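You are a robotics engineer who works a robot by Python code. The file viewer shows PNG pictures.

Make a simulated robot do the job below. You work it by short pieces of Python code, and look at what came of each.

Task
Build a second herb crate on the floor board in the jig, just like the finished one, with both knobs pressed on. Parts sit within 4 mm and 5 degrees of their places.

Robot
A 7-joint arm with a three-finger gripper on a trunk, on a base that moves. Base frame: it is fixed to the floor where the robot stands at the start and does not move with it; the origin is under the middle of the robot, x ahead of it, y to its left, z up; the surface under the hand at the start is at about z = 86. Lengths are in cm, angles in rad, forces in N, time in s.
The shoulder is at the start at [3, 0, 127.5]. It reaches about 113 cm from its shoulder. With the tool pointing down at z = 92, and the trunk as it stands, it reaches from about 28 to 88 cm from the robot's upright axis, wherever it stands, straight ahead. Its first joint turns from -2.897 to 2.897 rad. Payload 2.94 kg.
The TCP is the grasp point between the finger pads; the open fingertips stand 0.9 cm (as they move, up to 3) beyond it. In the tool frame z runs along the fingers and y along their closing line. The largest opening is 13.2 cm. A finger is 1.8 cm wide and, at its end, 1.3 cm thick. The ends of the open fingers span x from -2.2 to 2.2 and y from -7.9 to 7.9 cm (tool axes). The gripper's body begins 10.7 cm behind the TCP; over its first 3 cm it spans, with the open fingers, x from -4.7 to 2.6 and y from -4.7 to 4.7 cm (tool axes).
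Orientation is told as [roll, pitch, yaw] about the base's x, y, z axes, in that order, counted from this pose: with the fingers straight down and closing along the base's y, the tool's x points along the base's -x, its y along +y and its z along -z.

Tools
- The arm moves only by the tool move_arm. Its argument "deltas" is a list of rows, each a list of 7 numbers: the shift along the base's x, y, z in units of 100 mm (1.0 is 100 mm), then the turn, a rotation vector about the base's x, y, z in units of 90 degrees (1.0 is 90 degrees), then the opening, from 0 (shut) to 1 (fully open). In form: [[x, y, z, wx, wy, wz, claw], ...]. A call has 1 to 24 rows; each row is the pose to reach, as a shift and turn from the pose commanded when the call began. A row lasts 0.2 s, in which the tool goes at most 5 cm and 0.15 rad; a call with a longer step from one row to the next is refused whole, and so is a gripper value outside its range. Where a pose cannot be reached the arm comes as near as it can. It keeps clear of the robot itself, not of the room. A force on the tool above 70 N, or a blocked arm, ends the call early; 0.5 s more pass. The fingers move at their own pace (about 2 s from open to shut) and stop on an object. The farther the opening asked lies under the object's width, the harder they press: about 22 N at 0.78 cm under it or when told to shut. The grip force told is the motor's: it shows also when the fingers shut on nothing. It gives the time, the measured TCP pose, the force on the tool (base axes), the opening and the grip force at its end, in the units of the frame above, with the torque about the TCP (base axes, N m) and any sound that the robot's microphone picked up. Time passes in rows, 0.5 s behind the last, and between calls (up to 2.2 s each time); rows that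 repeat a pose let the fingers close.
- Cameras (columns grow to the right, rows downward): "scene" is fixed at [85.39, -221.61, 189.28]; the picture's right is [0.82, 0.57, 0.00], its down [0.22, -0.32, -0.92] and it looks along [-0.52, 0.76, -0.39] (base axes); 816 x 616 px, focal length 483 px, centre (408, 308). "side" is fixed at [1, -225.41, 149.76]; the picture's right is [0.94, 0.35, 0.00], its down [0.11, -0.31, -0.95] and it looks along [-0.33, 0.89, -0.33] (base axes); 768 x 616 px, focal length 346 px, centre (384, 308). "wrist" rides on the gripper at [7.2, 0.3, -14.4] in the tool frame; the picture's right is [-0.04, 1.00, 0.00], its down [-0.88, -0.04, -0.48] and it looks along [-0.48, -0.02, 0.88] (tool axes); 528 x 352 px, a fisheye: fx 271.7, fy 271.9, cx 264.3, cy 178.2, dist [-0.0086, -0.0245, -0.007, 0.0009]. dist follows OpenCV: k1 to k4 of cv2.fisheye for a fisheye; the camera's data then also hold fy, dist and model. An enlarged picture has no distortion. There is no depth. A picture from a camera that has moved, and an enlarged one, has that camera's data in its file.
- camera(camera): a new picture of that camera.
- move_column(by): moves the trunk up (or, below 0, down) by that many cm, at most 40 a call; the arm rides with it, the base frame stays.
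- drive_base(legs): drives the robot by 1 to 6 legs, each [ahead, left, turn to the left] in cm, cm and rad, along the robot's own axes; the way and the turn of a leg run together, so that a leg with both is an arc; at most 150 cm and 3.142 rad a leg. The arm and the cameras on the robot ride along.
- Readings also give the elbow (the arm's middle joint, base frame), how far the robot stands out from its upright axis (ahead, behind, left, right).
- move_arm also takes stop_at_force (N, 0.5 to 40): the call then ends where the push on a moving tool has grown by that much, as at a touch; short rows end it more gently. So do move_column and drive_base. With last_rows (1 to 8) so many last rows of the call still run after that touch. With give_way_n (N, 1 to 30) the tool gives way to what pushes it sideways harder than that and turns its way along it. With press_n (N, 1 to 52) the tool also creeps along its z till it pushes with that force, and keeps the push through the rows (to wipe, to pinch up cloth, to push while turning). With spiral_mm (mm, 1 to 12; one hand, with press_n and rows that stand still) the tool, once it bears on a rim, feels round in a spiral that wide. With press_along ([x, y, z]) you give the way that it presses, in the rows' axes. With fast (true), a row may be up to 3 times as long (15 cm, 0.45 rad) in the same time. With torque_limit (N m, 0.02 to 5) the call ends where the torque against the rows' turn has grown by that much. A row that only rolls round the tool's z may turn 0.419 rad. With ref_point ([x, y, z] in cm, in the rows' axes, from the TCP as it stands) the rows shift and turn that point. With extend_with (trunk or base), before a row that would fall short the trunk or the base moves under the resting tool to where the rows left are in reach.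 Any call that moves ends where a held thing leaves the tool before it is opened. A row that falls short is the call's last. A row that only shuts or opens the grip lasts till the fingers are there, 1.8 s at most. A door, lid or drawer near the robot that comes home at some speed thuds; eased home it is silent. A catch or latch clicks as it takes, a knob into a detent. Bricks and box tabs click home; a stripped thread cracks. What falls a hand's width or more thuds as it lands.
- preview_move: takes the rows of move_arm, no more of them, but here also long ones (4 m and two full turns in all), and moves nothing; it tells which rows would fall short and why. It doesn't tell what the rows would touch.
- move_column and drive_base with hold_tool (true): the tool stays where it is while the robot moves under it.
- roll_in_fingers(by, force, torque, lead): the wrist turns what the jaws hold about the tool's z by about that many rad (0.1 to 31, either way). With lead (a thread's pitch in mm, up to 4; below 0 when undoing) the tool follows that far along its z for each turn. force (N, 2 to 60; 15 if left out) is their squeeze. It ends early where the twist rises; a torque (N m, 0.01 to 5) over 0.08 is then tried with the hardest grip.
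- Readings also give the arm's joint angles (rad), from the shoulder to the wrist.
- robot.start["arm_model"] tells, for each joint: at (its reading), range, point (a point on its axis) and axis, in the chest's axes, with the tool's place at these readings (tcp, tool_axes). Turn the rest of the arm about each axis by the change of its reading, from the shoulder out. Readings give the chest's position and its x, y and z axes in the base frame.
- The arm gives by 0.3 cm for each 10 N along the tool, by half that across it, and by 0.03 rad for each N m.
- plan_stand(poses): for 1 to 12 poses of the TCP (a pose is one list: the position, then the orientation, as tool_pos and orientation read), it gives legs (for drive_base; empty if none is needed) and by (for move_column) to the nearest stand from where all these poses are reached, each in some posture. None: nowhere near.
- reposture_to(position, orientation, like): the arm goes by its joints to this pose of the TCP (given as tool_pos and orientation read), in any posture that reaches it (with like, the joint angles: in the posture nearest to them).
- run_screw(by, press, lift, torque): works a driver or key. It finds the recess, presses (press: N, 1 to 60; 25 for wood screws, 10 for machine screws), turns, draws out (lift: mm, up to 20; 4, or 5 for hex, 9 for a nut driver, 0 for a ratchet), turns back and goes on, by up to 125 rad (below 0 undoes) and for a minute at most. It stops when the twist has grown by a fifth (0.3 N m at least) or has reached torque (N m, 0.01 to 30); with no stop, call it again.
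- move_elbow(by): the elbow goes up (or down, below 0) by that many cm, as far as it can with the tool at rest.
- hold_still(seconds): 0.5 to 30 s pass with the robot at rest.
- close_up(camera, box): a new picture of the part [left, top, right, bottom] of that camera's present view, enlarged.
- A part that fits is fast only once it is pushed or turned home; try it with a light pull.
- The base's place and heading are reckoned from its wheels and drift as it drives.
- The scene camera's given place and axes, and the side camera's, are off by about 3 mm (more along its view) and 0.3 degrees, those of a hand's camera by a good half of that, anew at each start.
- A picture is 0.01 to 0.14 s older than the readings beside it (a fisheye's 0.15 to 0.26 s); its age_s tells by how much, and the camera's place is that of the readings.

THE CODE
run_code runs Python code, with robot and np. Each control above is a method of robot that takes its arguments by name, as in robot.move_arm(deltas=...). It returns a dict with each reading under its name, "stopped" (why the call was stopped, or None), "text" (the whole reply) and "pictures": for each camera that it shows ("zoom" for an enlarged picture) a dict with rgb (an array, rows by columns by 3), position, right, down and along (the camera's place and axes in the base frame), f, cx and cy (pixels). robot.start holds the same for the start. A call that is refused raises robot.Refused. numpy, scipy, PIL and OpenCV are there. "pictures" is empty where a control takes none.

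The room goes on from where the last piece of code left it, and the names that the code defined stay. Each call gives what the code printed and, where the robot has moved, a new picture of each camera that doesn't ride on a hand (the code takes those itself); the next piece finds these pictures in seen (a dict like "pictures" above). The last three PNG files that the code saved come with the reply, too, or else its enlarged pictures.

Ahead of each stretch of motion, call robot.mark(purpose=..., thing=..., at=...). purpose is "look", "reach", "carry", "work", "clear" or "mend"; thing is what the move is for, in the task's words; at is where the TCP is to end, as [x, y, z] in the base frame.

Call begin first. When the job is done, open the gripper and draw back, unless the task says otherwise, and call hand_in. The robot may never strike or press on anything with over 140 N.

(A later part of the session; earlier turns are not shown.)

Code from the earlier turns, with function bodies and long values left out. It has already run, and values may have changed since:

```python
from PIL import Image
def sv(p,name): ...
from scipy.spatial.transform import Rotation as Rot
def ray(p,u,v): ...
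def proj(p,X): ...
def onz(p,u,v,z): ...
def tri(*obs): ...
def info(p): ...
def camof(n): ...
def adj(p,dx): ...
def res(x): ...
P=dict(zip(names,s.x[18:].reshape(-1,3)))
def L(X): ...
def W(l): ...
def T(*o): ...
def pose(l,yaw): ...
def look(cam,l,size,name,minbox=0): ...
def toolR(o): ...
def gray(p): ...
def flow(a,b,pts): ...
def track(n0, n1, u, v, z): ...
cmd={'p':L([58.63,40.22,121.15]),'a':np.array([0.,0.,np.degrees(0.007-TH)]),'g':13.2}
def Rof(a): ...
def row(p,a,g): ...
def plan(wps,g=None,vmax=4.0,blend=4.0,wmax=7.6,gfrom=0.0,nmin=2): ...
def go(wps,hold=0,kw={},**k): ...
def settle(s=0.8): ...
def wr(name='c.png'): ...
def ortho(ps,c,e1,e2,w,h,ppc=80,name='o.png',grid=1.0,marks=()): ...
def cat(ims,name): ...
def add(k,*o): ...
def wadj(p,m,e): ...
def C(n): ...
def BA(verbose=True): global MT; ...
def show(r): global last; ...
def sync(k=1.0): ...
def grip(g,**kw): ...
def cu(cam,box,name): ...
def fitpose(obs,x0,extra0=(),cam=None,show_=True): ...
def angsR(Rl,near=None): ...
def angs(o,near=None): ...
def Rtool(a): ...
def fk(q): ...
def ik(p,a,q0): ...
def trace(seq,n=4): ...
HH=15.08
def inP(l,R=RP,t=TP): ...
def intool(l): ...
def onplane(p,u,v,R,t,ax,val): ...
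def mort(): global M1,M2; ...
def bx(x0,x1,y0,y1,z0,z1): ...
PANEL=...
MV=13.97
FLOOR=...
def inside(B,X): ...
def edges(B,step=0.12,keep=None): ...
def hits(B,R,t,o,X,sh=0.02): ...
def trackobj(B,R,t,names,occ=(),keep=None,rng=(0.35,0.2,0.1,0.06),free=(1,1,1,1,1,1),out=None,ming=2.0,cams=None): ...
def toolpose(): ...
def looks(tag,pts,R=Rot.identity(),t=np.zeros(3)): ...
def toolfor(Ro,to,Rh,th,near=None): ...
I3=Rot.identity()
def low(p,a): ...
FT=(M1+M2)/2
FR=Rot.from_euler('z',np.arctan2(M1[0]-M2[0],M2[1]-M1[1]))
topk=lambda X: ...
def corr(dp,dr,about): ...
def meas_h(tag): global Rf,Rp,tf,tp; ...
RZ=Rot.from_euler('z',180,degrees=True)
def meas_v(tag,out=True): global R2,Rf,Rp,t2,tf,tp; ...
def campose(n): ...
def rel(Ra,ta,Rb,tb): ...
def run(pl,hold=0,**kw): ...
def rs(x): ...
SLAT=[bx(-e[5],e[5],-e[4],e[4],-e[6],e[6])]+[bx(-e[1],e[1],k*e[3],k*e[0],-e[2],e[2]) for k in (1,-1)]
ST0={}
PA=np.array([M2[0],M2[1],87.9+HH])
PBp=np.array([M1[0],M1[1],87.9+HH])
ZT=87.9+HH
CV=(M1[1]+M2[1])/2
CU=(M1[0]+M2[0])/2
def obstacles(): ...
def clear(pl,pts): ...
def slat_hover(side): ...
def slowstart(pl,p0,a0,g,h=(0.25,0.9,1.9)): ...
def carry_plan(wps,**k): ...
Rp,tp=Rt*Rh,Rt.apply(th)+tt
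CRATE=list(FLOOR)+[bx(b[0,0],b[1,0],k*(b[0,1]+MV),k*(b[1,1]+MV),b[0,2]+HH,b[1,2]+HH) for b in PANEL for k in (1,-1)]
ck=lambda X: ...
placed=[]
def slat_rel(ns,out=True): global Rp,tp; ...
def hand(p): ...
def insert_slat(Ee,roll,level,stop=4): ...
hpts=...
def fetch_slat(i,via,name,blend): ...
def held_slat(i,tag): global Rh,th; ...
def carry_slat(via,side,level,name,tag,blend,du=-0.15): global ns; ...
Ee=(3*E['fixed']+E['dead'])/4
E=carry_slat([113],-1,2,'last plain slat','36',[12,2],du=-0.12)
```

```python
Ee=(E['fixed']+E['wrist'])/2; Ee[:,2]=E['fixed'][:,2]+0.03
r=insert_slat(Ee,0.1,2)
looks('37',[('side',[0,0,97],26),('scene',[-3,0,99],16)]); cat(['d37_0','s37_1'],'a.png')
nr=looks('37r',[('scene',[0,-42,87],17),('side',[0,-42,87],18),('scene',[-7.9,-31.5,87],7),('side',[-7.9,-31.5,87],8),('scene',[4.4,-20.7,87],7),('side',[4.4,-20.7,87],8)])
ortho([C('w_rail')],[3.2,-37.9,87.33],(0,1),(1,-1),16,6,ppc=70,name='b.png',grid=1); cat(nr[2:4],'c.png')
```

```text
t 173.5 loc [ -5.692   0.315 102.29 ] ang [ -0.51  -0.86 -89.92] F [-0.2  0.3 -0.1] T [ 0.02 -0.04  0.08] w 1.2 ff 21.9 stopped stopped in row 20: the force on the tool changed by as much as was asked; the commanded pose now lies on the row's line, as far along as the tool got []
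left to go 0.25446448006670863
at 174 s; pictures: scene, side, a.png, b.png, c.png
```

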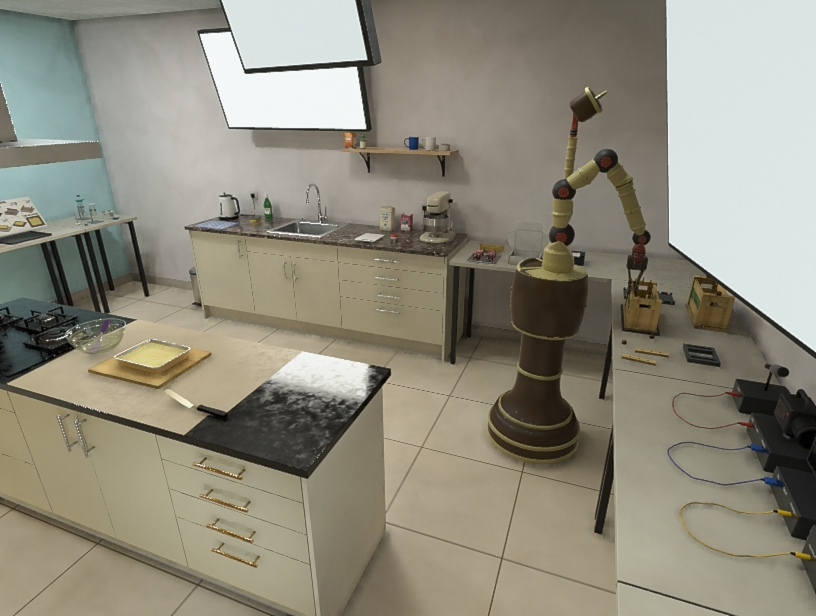

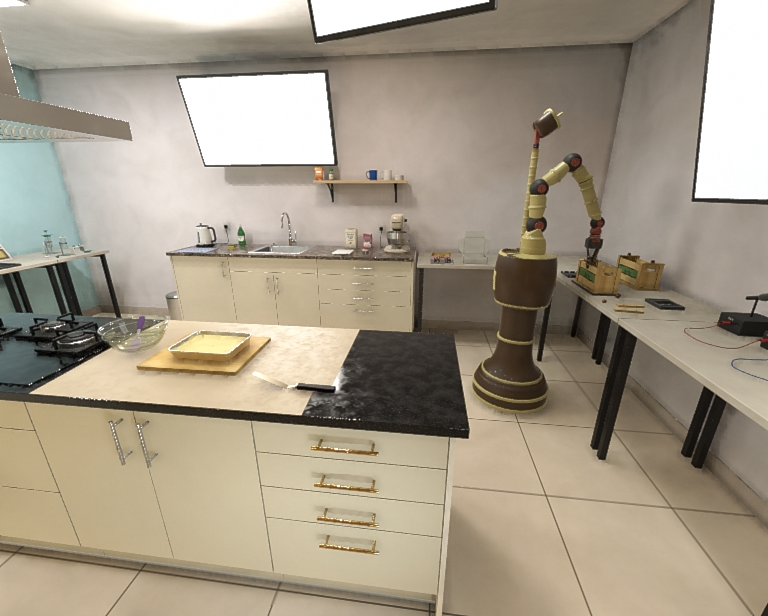

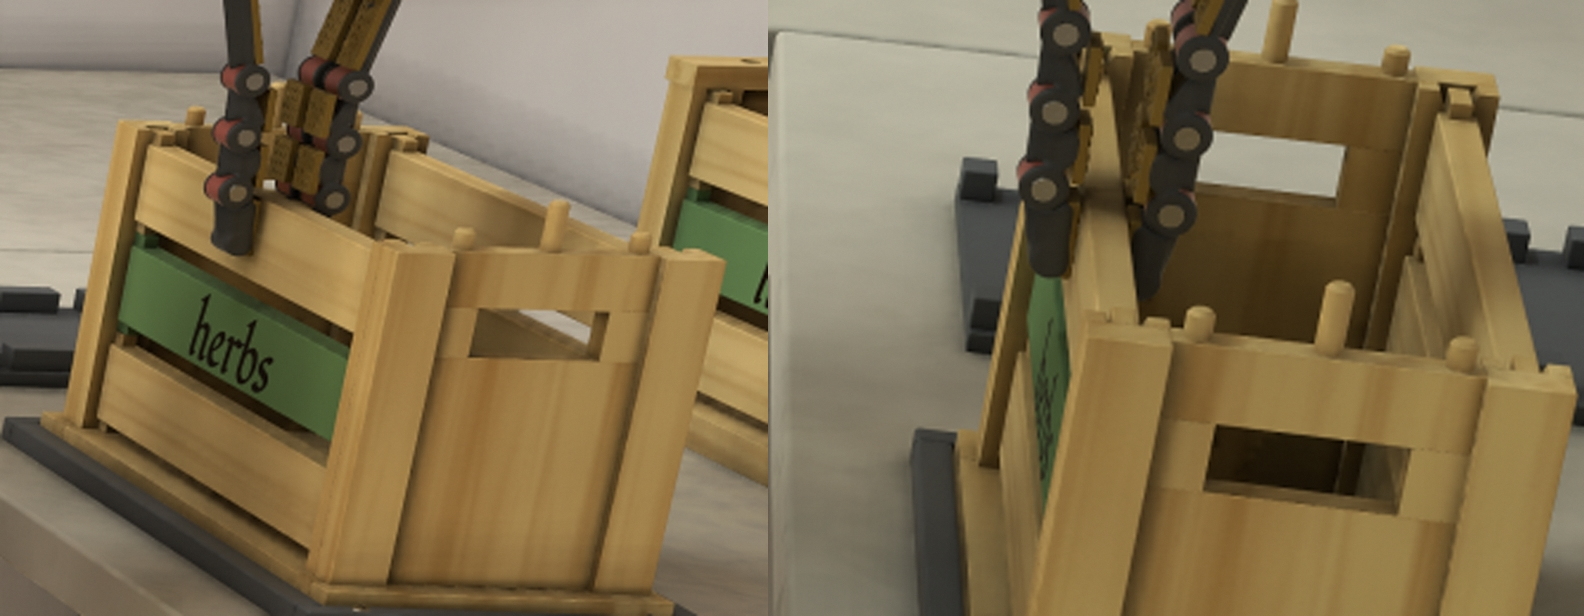

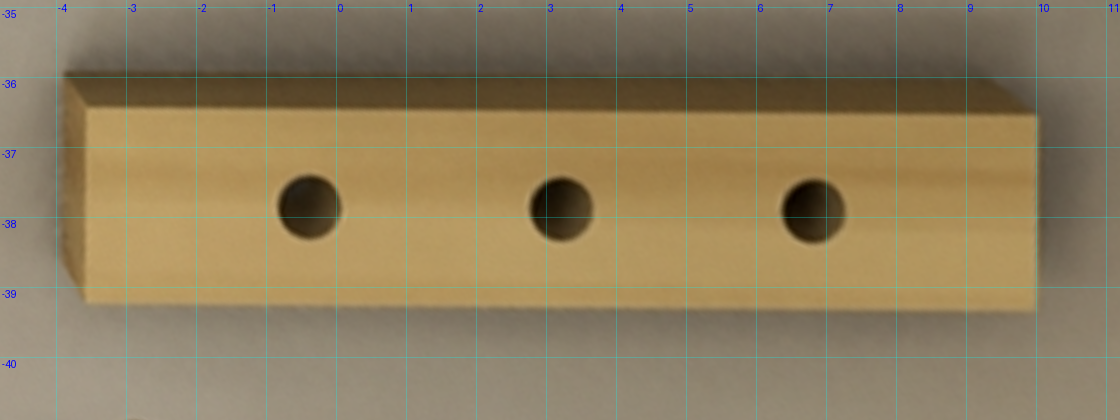

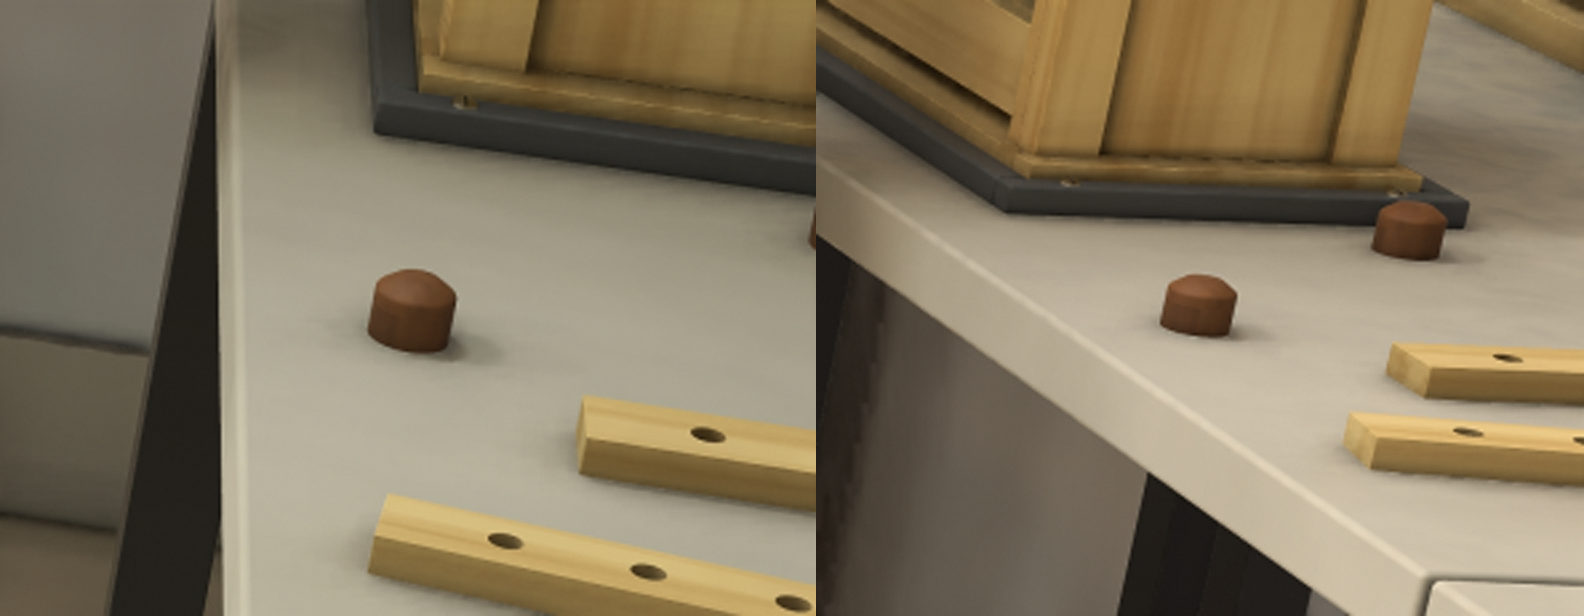

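```python
placed.append((SLAT,I3,np.array([CU-5.5,CV,87.9+2.48+9.95])))
RAIL=[bx(-6.79,6.79,-1.4,1.4,-1.2,0)]
RL1=L(P['r1b']); RL2=L(P['r2b']); y1=np.degrees(np.arctan2(*(L(P['r1c'])-L(P['r1a']))[1::-1])); y2=np.degrees(np.arctan2(*(L(P['r2c'])-L(P['r2a']))[1::-1])); print(RL1,y1,RL2,y2)
def hp(w): 
    q=hpts.copy(); k=q[:,2]>-9; q[k,1]+=np.sign(q[k,1])*(w-3.4)/2; return q
p0=cmd['p'].copy()
robot.mark(purpose='clear',thing='last plain slat',at=list(W([p0[0],p0[1],110])))
pl=plan([([p0[0],p0[1],111],[0,0,-82]),([RL1[0],RL1[1],110],[0.1,0,y1]),([RL1[0],RL1[1],90.0],None)],g=5.0,blend=[5,15]); cl=clear(pl,hp(5.0)); print(len(pl),cl); assert min(cl)>1.5
grip(5.0)
robot.mark(purpose='reach',thing='first top rail',at=list(W([RL1[0],RL1[1],89.1])))
run(pl); settle()
def meas_rail(tag,R,t):
    ns=looks(tag,[('wrist',[-4,0,0],9),('wrist',[3,0,0],10),('scene',[0,0,0],11),('side',[0,0,0],12)],R,t)
    Rw,tw=trackobj(RAIL,R,t,ns[:2],rng=(.3,.2,.1,.06),free=(0,0,1,1,1,1),keep=topk,out='a.png'); print('wrist',np.degrees(Rw.as_rotvec()),tw,intool(tw))
    Rs,ts=trackobj(RAIL,R,t,ns[2:],rng=(.2,.1,.06),free=(0,0,1,1,1,0),out='b.png'); print('fixed',np.degrees(Rs.as_rotvec()),ts,intool(ts))
    return Rw,tw,ns
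Rw,tw,ns=meas_rail('38',Rot.from_euler('z',y1,degrees=True),RL1)
Image.open('a.png').save('a1.png'); Image.open('b.png').save('b1.png')
```

```text
[  3.218 -37.893  87.345] -0.6131831863551501 [ -2.398 -47.185  87.365] -8.726083291535316
18 [10.0, 9.8, 9.5, 7.1, 4.9, 3.0, 2.6, 2.4, 3.7, 6.8, 9.9, 13.0, 15.4, 17.2, 17.7, 17.6, 17.6, 17.6]
t 174.7 loc [ -5.661   0.359 102.24 ] ang [ -0.46  -0.75 -89.92] F [-0.1 -0.5 -0.2] T [ 0.03 -0.01  0.02] w 5.06 ff 0.2 stopped None []
t 179.3 loc [  3.308 -37.817  89.99 ] ang [ 0.17 -0.12 -0.54] F [-0.2 -0.3  0. ] T [ 0.    0.   -0.01] w 5.06 ff 0.0 stopped None []
t 180.1 loc [  3.308 -37.817  89.99 ] ang [ 0.17 -0.12 -0.54] F [ 0.2 -0.   0.3] T [ 0.01 -0.    0.02] w 5.06 ff 0.1 stopped None []
   meanF [-0.101 -0.038 -0.18 ] cmd [  3.218 -37.893  90.   ] [ 0.1    0.    -0.613]
  fit: n [80, 89] med 0.17
wrist [ 0.     0.    -0.515] [  3.112 -37.829  87.303] [ 0.201 -0.022  2.686]
  fit: n [219, 214] med 0.46
fixed [ 0.     0.    -0.636] [  3.193 -37.99   87.345] [ 0.118 -0.181  2.645]
at 180 s; pictures: scene, side, b.png, a1.png, b1.png
```

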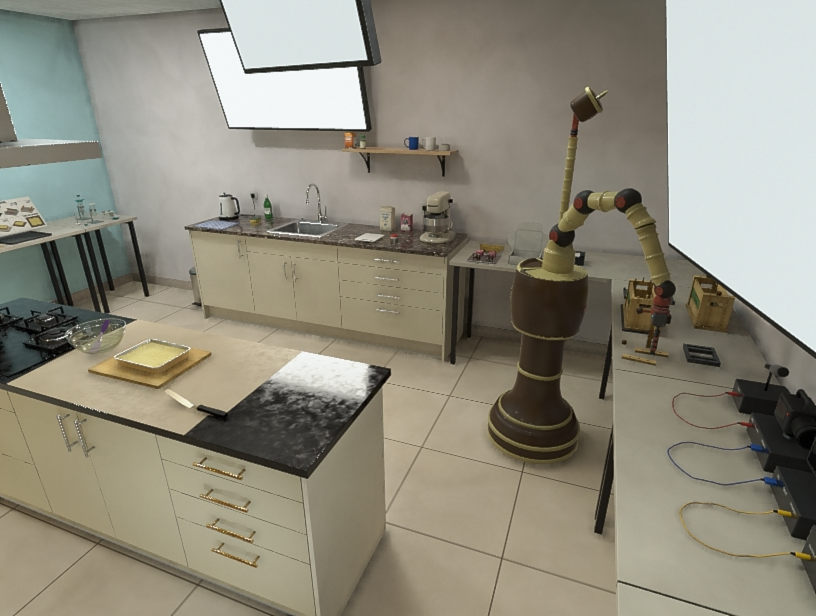

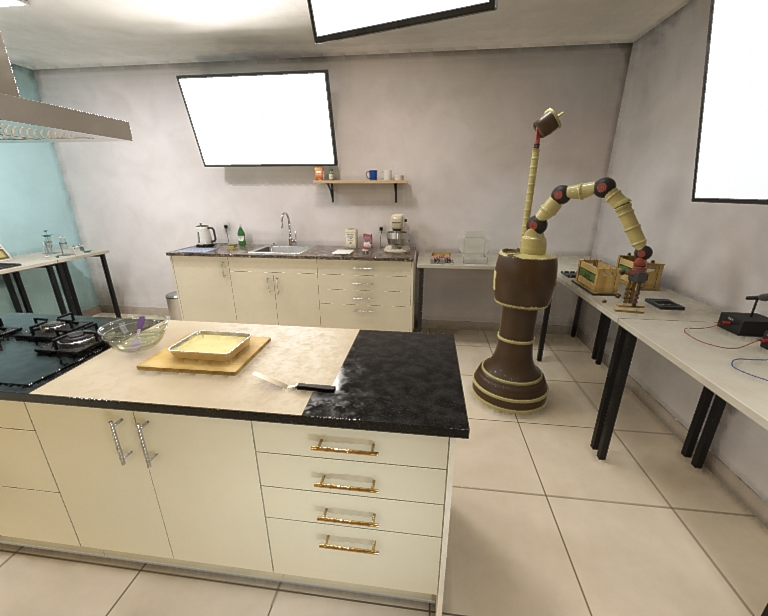

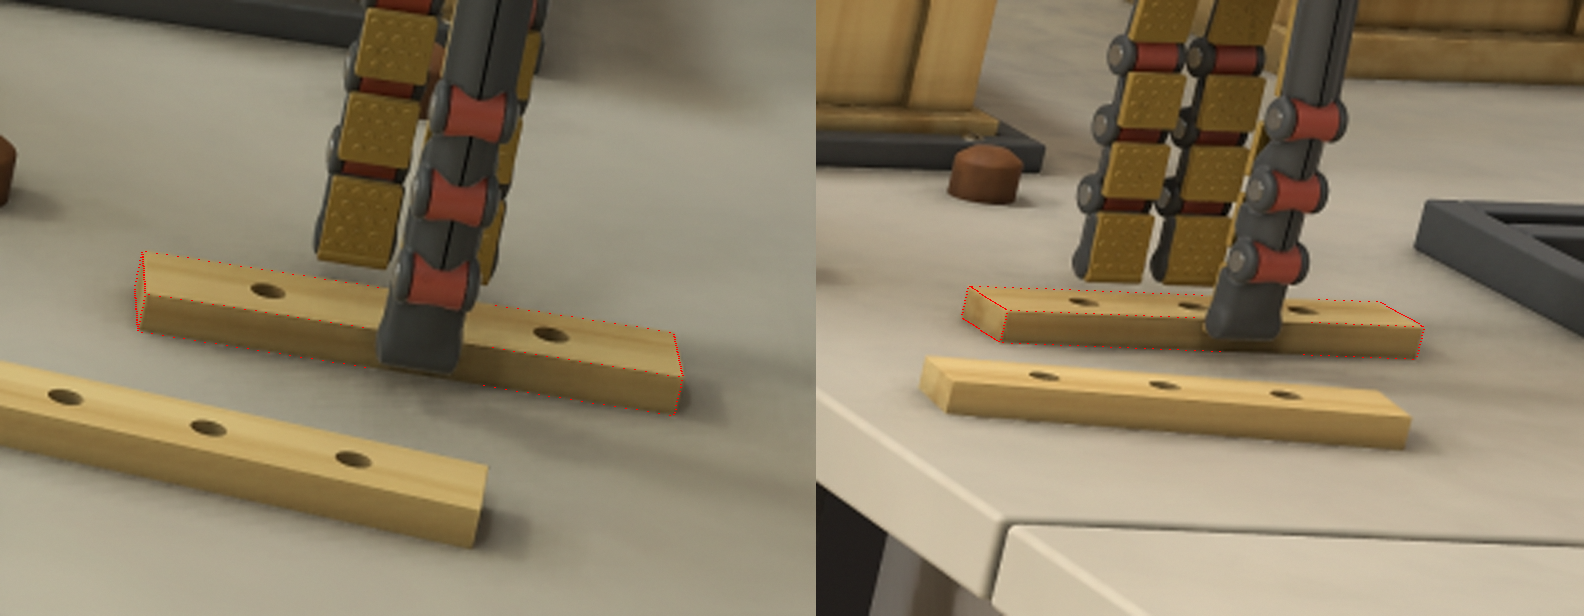

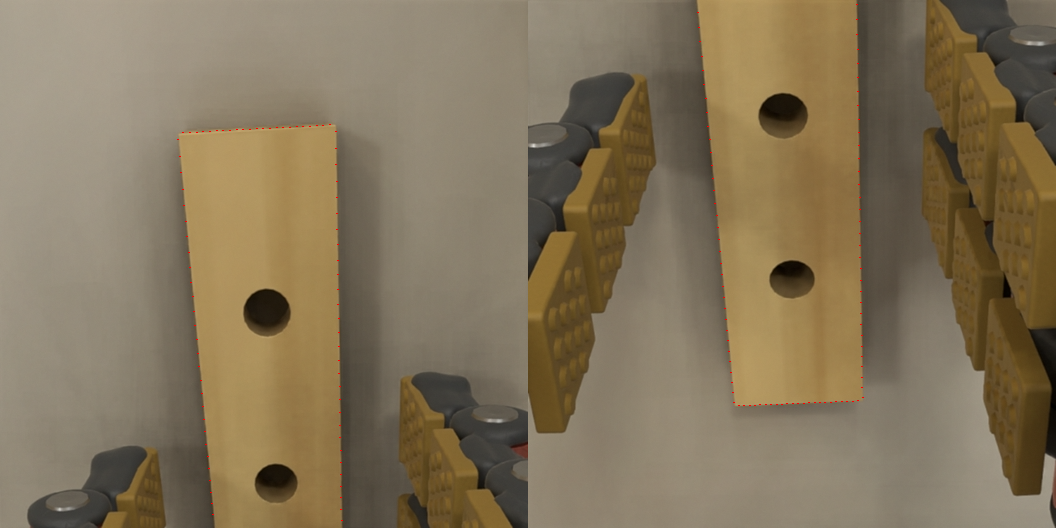

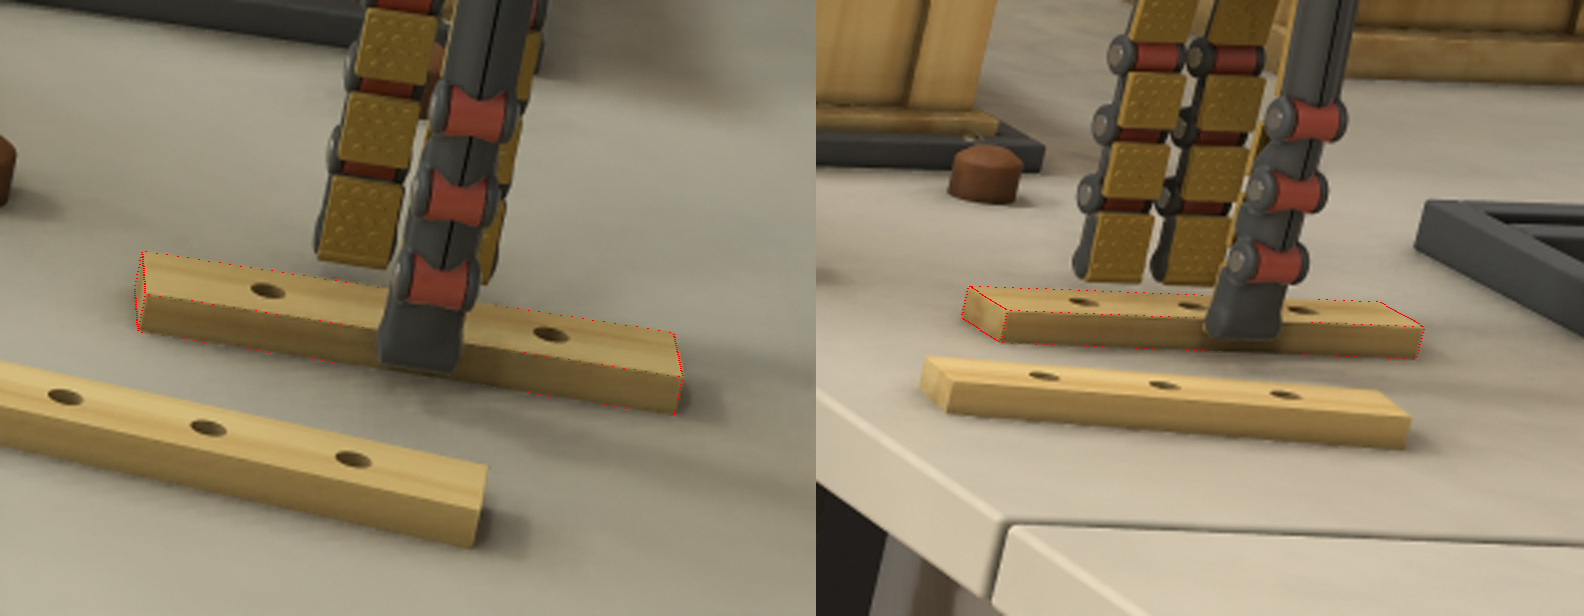

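```python
X,e=T(('s38_2',318,260),('w38_0',401,379)); print('tip',X,intool(X),e)
pg=cmd['p']+[-0.15,-0.02,-0.83]; a=cmd['a'].copy()
run(plan([(pg,None)],vmax=0.6)+[(pg,a,5.0),(pg,a,0)]); settle(0.5)
Rw,tw,ns=meas_rail('39',Rw,tw); Image.open('a.png').save('a1.png')
npg=looks('39p',[('scene',[0,14,101],10),('side',[0,14,100],11),('scene',[0,-14,97],14),('side',[0,-14,97],16),('side',[0,14,93],12),('wrist',[0,-14,96],16)])
ocs=placed+[(FLOOR,FR,FT)]
RA,TA=trackobj(PANEL,I3,PA,npg[:2]+npg[4:5],occ=ocs+[(PANEL,RZ,PBp)],rng=(.2,.1,.06),free=(1,0,1,1,1,0)); print(np.degrees(RA.as_rotvec()),TA)
RB,TB=trackobj(PANEL,RZ,PBp,npg[2:4],occ=ocs,rng=(.2,.1,.06),free=(1,0,1,1,1,0)); print(np.degrees((RB*RZ).as_rotvec()),TB)
```

```text
tip [  1.033 -35.171  87.242] [2.305 2.617 2.751] [0.03, 0.03]
t 182.2 loc [  3.082 -37.99   89.18 ] ang [ 0.46 -0.06 -0.59] F [-0.3  0.4  0.6] T [-0.   -0.02  0.02] w 2.79 ff 22.2 stopped None []
t 182.7 loc [  3.085 -37.981  89.18 ] ang [ 0.46 -0.06 -0.59] F [0.2 0.8 0.5] T [ 0.01 -0.   -0.02] w 2.79 ff 21.7 stopped None []
   meanF [-0.037 -0.115 -0.23 ] cmd [  3.068 -37.913  89.17 ] [ 0.1    0.    -0.613]
  fit: n [78, 91] med 0.28
wrist [ 0.     0.    -0.675] [  3.233 -37.941  87.384] [-0.147  0.027  1.796]
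  fit: n [211, 198] med 0.27
fixed [ 0.     0.    -0.783] [  3.202 -37.885  87.303] [-0.114  0.082  1.878]
  fit: n [491, 498, 498] med 0.61
[ 0.469  0.001 -0.176] [ -0.068  14.179 102.98 ]
  fit: n [563, 748] med 0.45
[ 0.246 -0.001  0.4  ] [ -0.114 -13.883 102.98 ]
at 183 s; pictures: scene, side, a.png, b.png, a1.png
```

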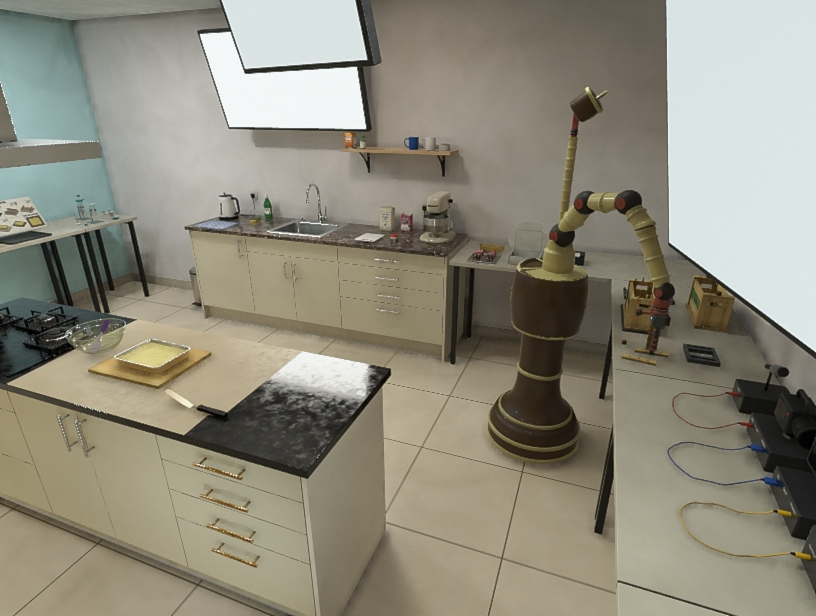

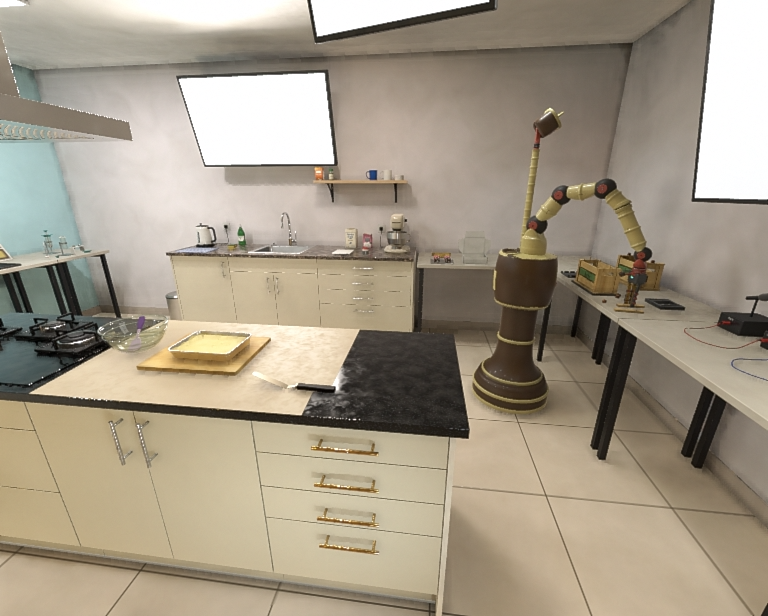

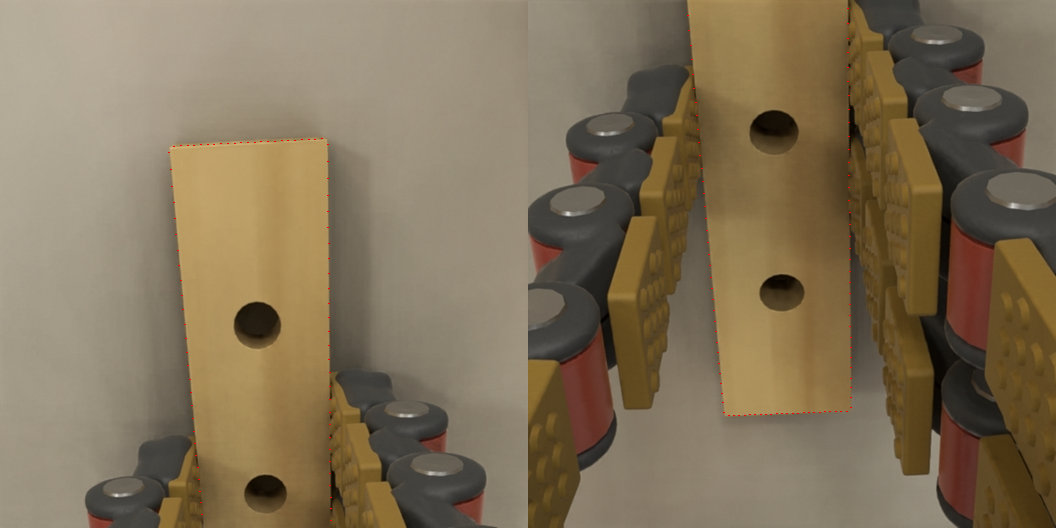

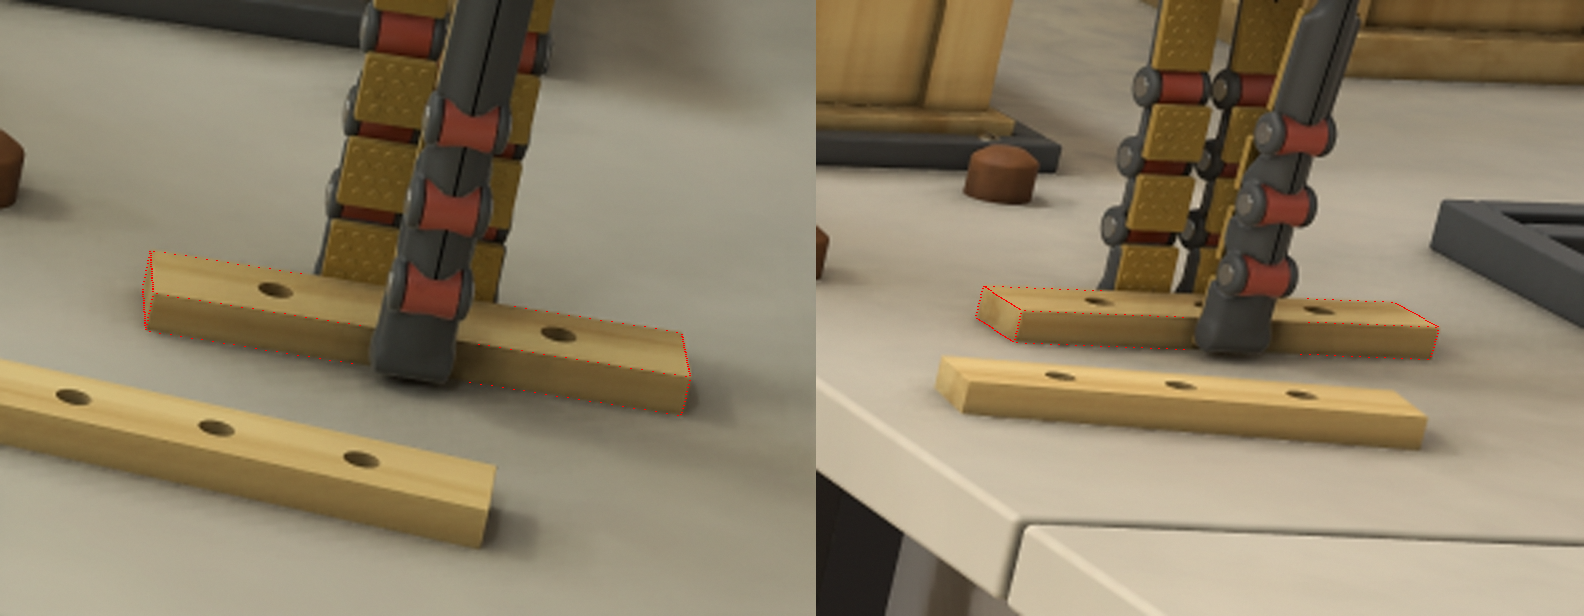

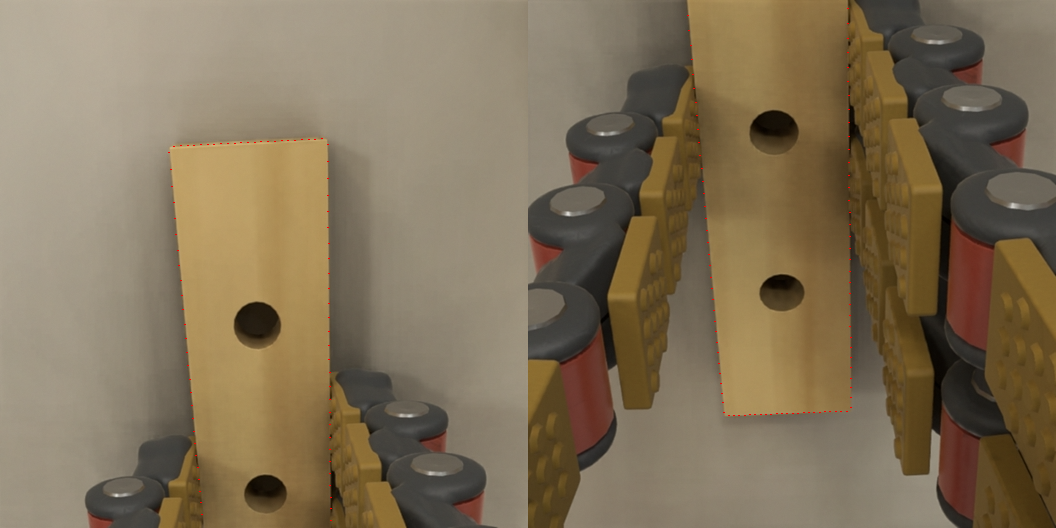

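```python
Rt,tt=toolpose(); Rh,th=Rt.inv()*Rw,np.array([-0.13,0.04,1.83])
rpts=np.array([[x,y,z] for x in np.linspace(-6.8,6.8,19) for y in (-2.8,-1.4,0,1.4,2.8) for z in (-1.2,0)])
def carry_rail(T_,name):
    pf,af=toolfor(I3,[T_[0],T_[1],ZT+2.15+0.7+1.2],Rh,th,0); p0=cmd['p'].copy()
    pl=carry_plan([(np.r_[p0[:2],113],None),(pf+[0,0,2.8],af),(pf,af)],vmax=3.6,blend=[14,2.5]); cl=clear(pl,Rh.apply(rpts)+th); print(len(pl),cl); assert min(cl[:-3])>1.5
    robot.mark(purpose='carry',thing=name,at=list(W(pf-[0,0,2.85])))
    r=run(pl); assert not r['stopped']; settle(1.0)
def rail_rel(tag,k):
    global Rp,tp
    Rt,tt=toolpose(); Rp,tp=Rt*Rh,Rt.apply(th)+tt; v=CV+k*MV; R0=I3 if k>0 else RZ; T0=PA if k>0 else PBp
    ns=looks(tag,[('wrist',[-4,0,0],9),('wrist',[3,0,0],10),('scene',[0,0,-4],11),('side',[0,0,-4],12)],Rp,tp)
    nc=looks(tag+'c',[('wrist',[-6,v,92],14),('wrist',[4,v+2*k,88],16),('wrist',[-5,v-8*k,98],14),('wrist',[-2,CV-k*MV,93],14)])
    oc=placed+[(RAIL,Rp,tp)]
    Rw,tw=trackobj(RAIL,Rp,tp,ns[:2],rng=(.2,.1,.06),free=(0,1,1,1,1,1),keep=topk)
    Rc,tc=trackobj(CRATE,FR,FT,nc,occ=oc,keep=ck,rng=(.2,.1,.06),free=(0,0,1,1,1,1),out='r1.png')
    Rs,ts=trackobj(RAIL,Rp,tp,ns[2:],rng=(.2,.1,.06),out='r2.png')
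    Ra,ta=trackobj(PANEL,R0,T0,ns[2:],occ=oc+([(PANEL,RZ,PBp)] if k>0 else []),rng=(.2,.1,.06),free=(0,0,1,1,1,1))
    for nm,(R1,t1,R2,t2) in (('dead',(I3,T0,Rp,tp)),('wrist',(Rc,Rc.apply([0,k*MV,HH])+tc,Rw,tw)),('fixed',(Ra*R0,ta,Rs,ts))):
        print(nm,'panel',t1,'rot',np.degrees((R1.inv()*R2).as_rotvec()).round(2),'off',(R2.apply([0,0,-1.2])+t2-t1).round(2))
    Image.open('r1.png').save('a.png'); Image.open('r2.png').save('b.png')
carry_rail([-0.1,14.07],'first top rail'); rail_rel('40',1)
```

```text
24 [19.8, 19.8, 19.8, 19.8, 19.8, 19.7, 19.2, 17.8, 15.9, 13.5, 10.6, 7.5, 5.0, 4.2, 4.1, 4.4, 6.6, 9.6, 9.9, 6.7, 4.1, 3.4, 1.5, 0.7]
t 188.7 loc [  0.126  13.824 108.96 ] ang [ 0.46 -0.23 -0.08] F [-0.3 -0.3 -0.5] T [-0.03 -0.01  0.02] w 2.79 ff 22.3 stopped None []
t 189.7 loc [  0.129  13.792 108.91 ] ang [ 0.46 -0.23 -0.08] F [ 0.8  0.  -0.4] T [ 0.02 -0.04 -0.01] w 2.79 ff 21.9 stopped None []
   meanF [ 0.066 -0.026 -0.15 ] cmd [ -0.232  14.015 108.859] [ 0.458 -0.057  0.08 ]
  fit: n [31, 35] med 0.13
  fit: n [168, 0, 155, 582] med 0.29
  fit: n [211, 204] med 0.3
  fit: n [545, 431] med 0.59
dead panel [ -0.132  14.057 102.98 ] rot [ 0.   -0.17 -0.16] off [ 0.4  -0.21  2.9 ]
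wrist panel [ -0.161  14.242 102.981] rot [-0.    1.63 -0.06] off [ 0.28 -0.42  2.97]
fixed panel [ -0.044  14.269 102.903] rot [-0.46 -0.08  0.11] off [ 0.37 -0.44  2.83]
at 190 s; pictures: scene, side, r2.png, b.png
```

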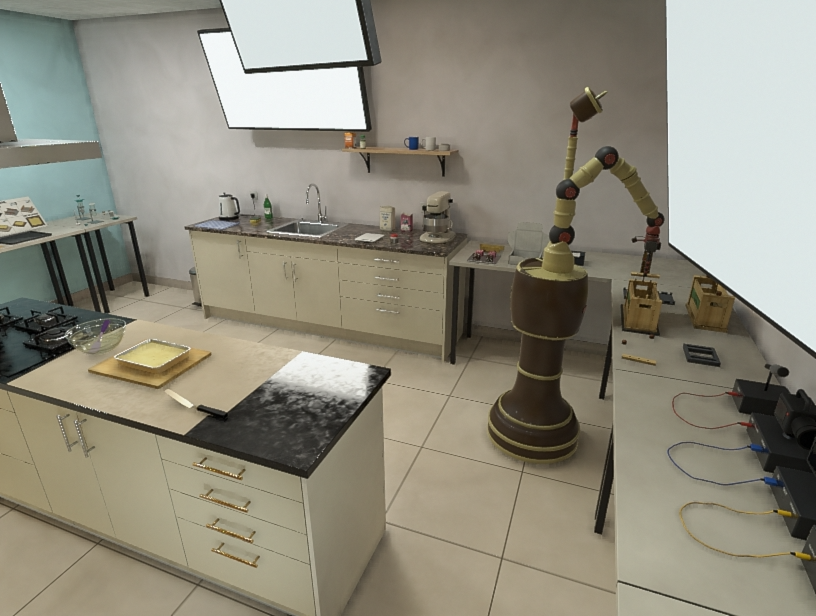

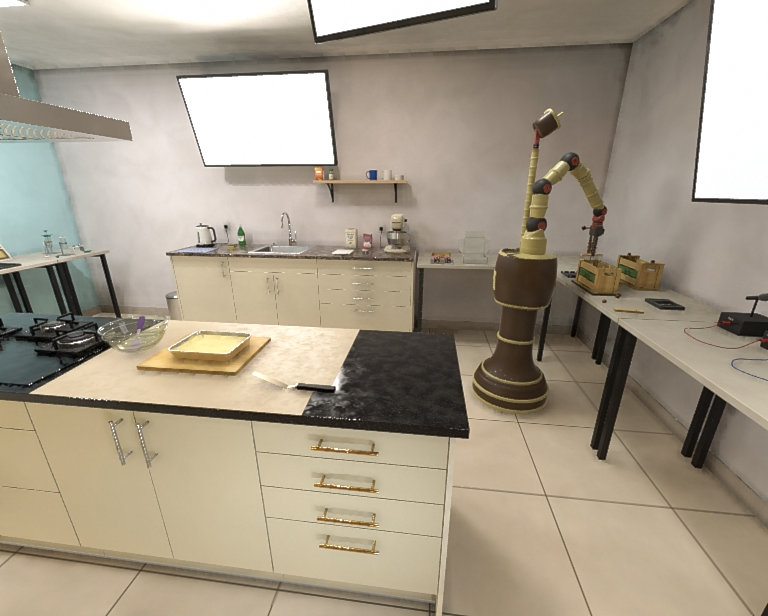

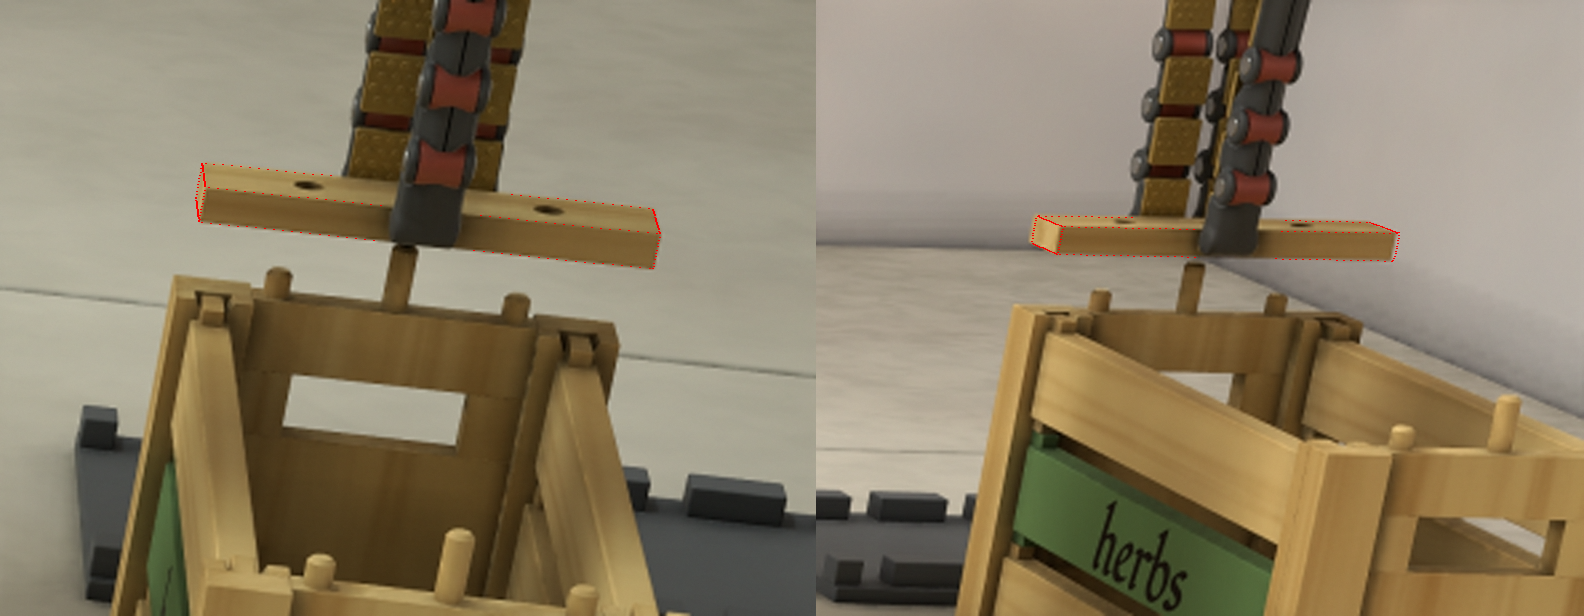

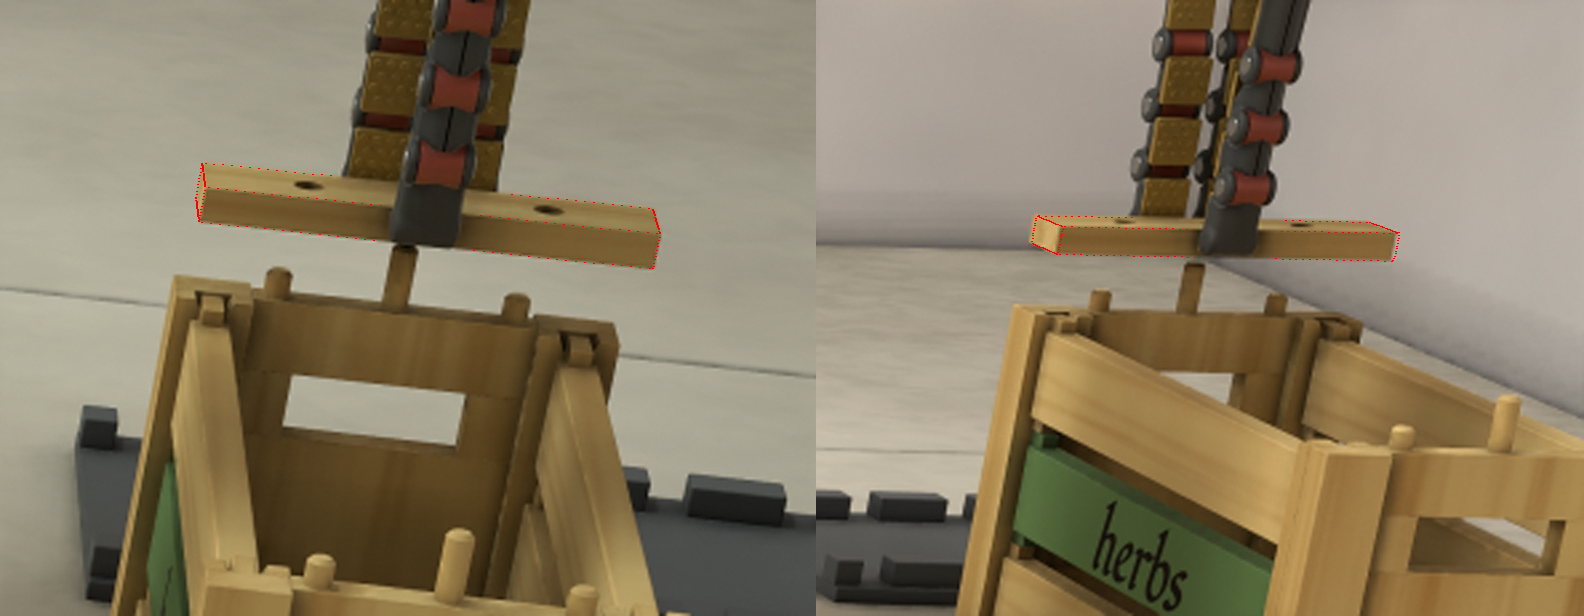

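```python
ref=L(last['tool_pos'])+[-0.35,0.42,-2.87]
go([(cmd['p']+[-0.28,0.33,-0.4],None)],vmax=0.4); settle(0.5); print(L(last['tool_pos'])-ref)
rail_rel('41',1)
```

```text
t 190.6 loc [ -0.276  14.123 108.49 ] ang [ 0.46 -0.23 -0.08] F [-0.7  0.2 -0.5] T [-0.06 -0.03  0.01] w 2.79 ff 21.8 stopped None []
t 191.1 loc [ -0.266  14.121 108.51 ] ang [ 0.46 -0.23 -0.08] F [-0.2 -0.1 -1.8] T [ 0.01 -0.   -0.01] w 2.79 ff 21.6 stopped None []
   meanF [-0.148  0.333  0.17 ] cmd [ -0.512  14.345 108.459] [ 0.458 -0.057  0.08 ]
[-0.045 -0.091  2.47 ]
  fit: n [35, 36] med 0.19
  fit: n [159, 145, 550] med 0.25
  fit: n [211, 204] med 0.3
  fit: n [544, 450] med 0.57
dead panel [ -0.132  14.057 102.98 ] rot [ 0.   -0.17 -0.16] off [0.01 0.12 2.5 ]
wrist panel [ -0.126  14.18  103.123] rot [-0.    0.58 -0.04] off [-0.05 -0.08  2.53]
fixed panel [ -0.045  14.269 102.904] rot [-0.45 -0.09  0.11] off [ 0.   -0.12  2.54]
at 191 s; pictures: scene, side, r2.png, a.png, b.png
```

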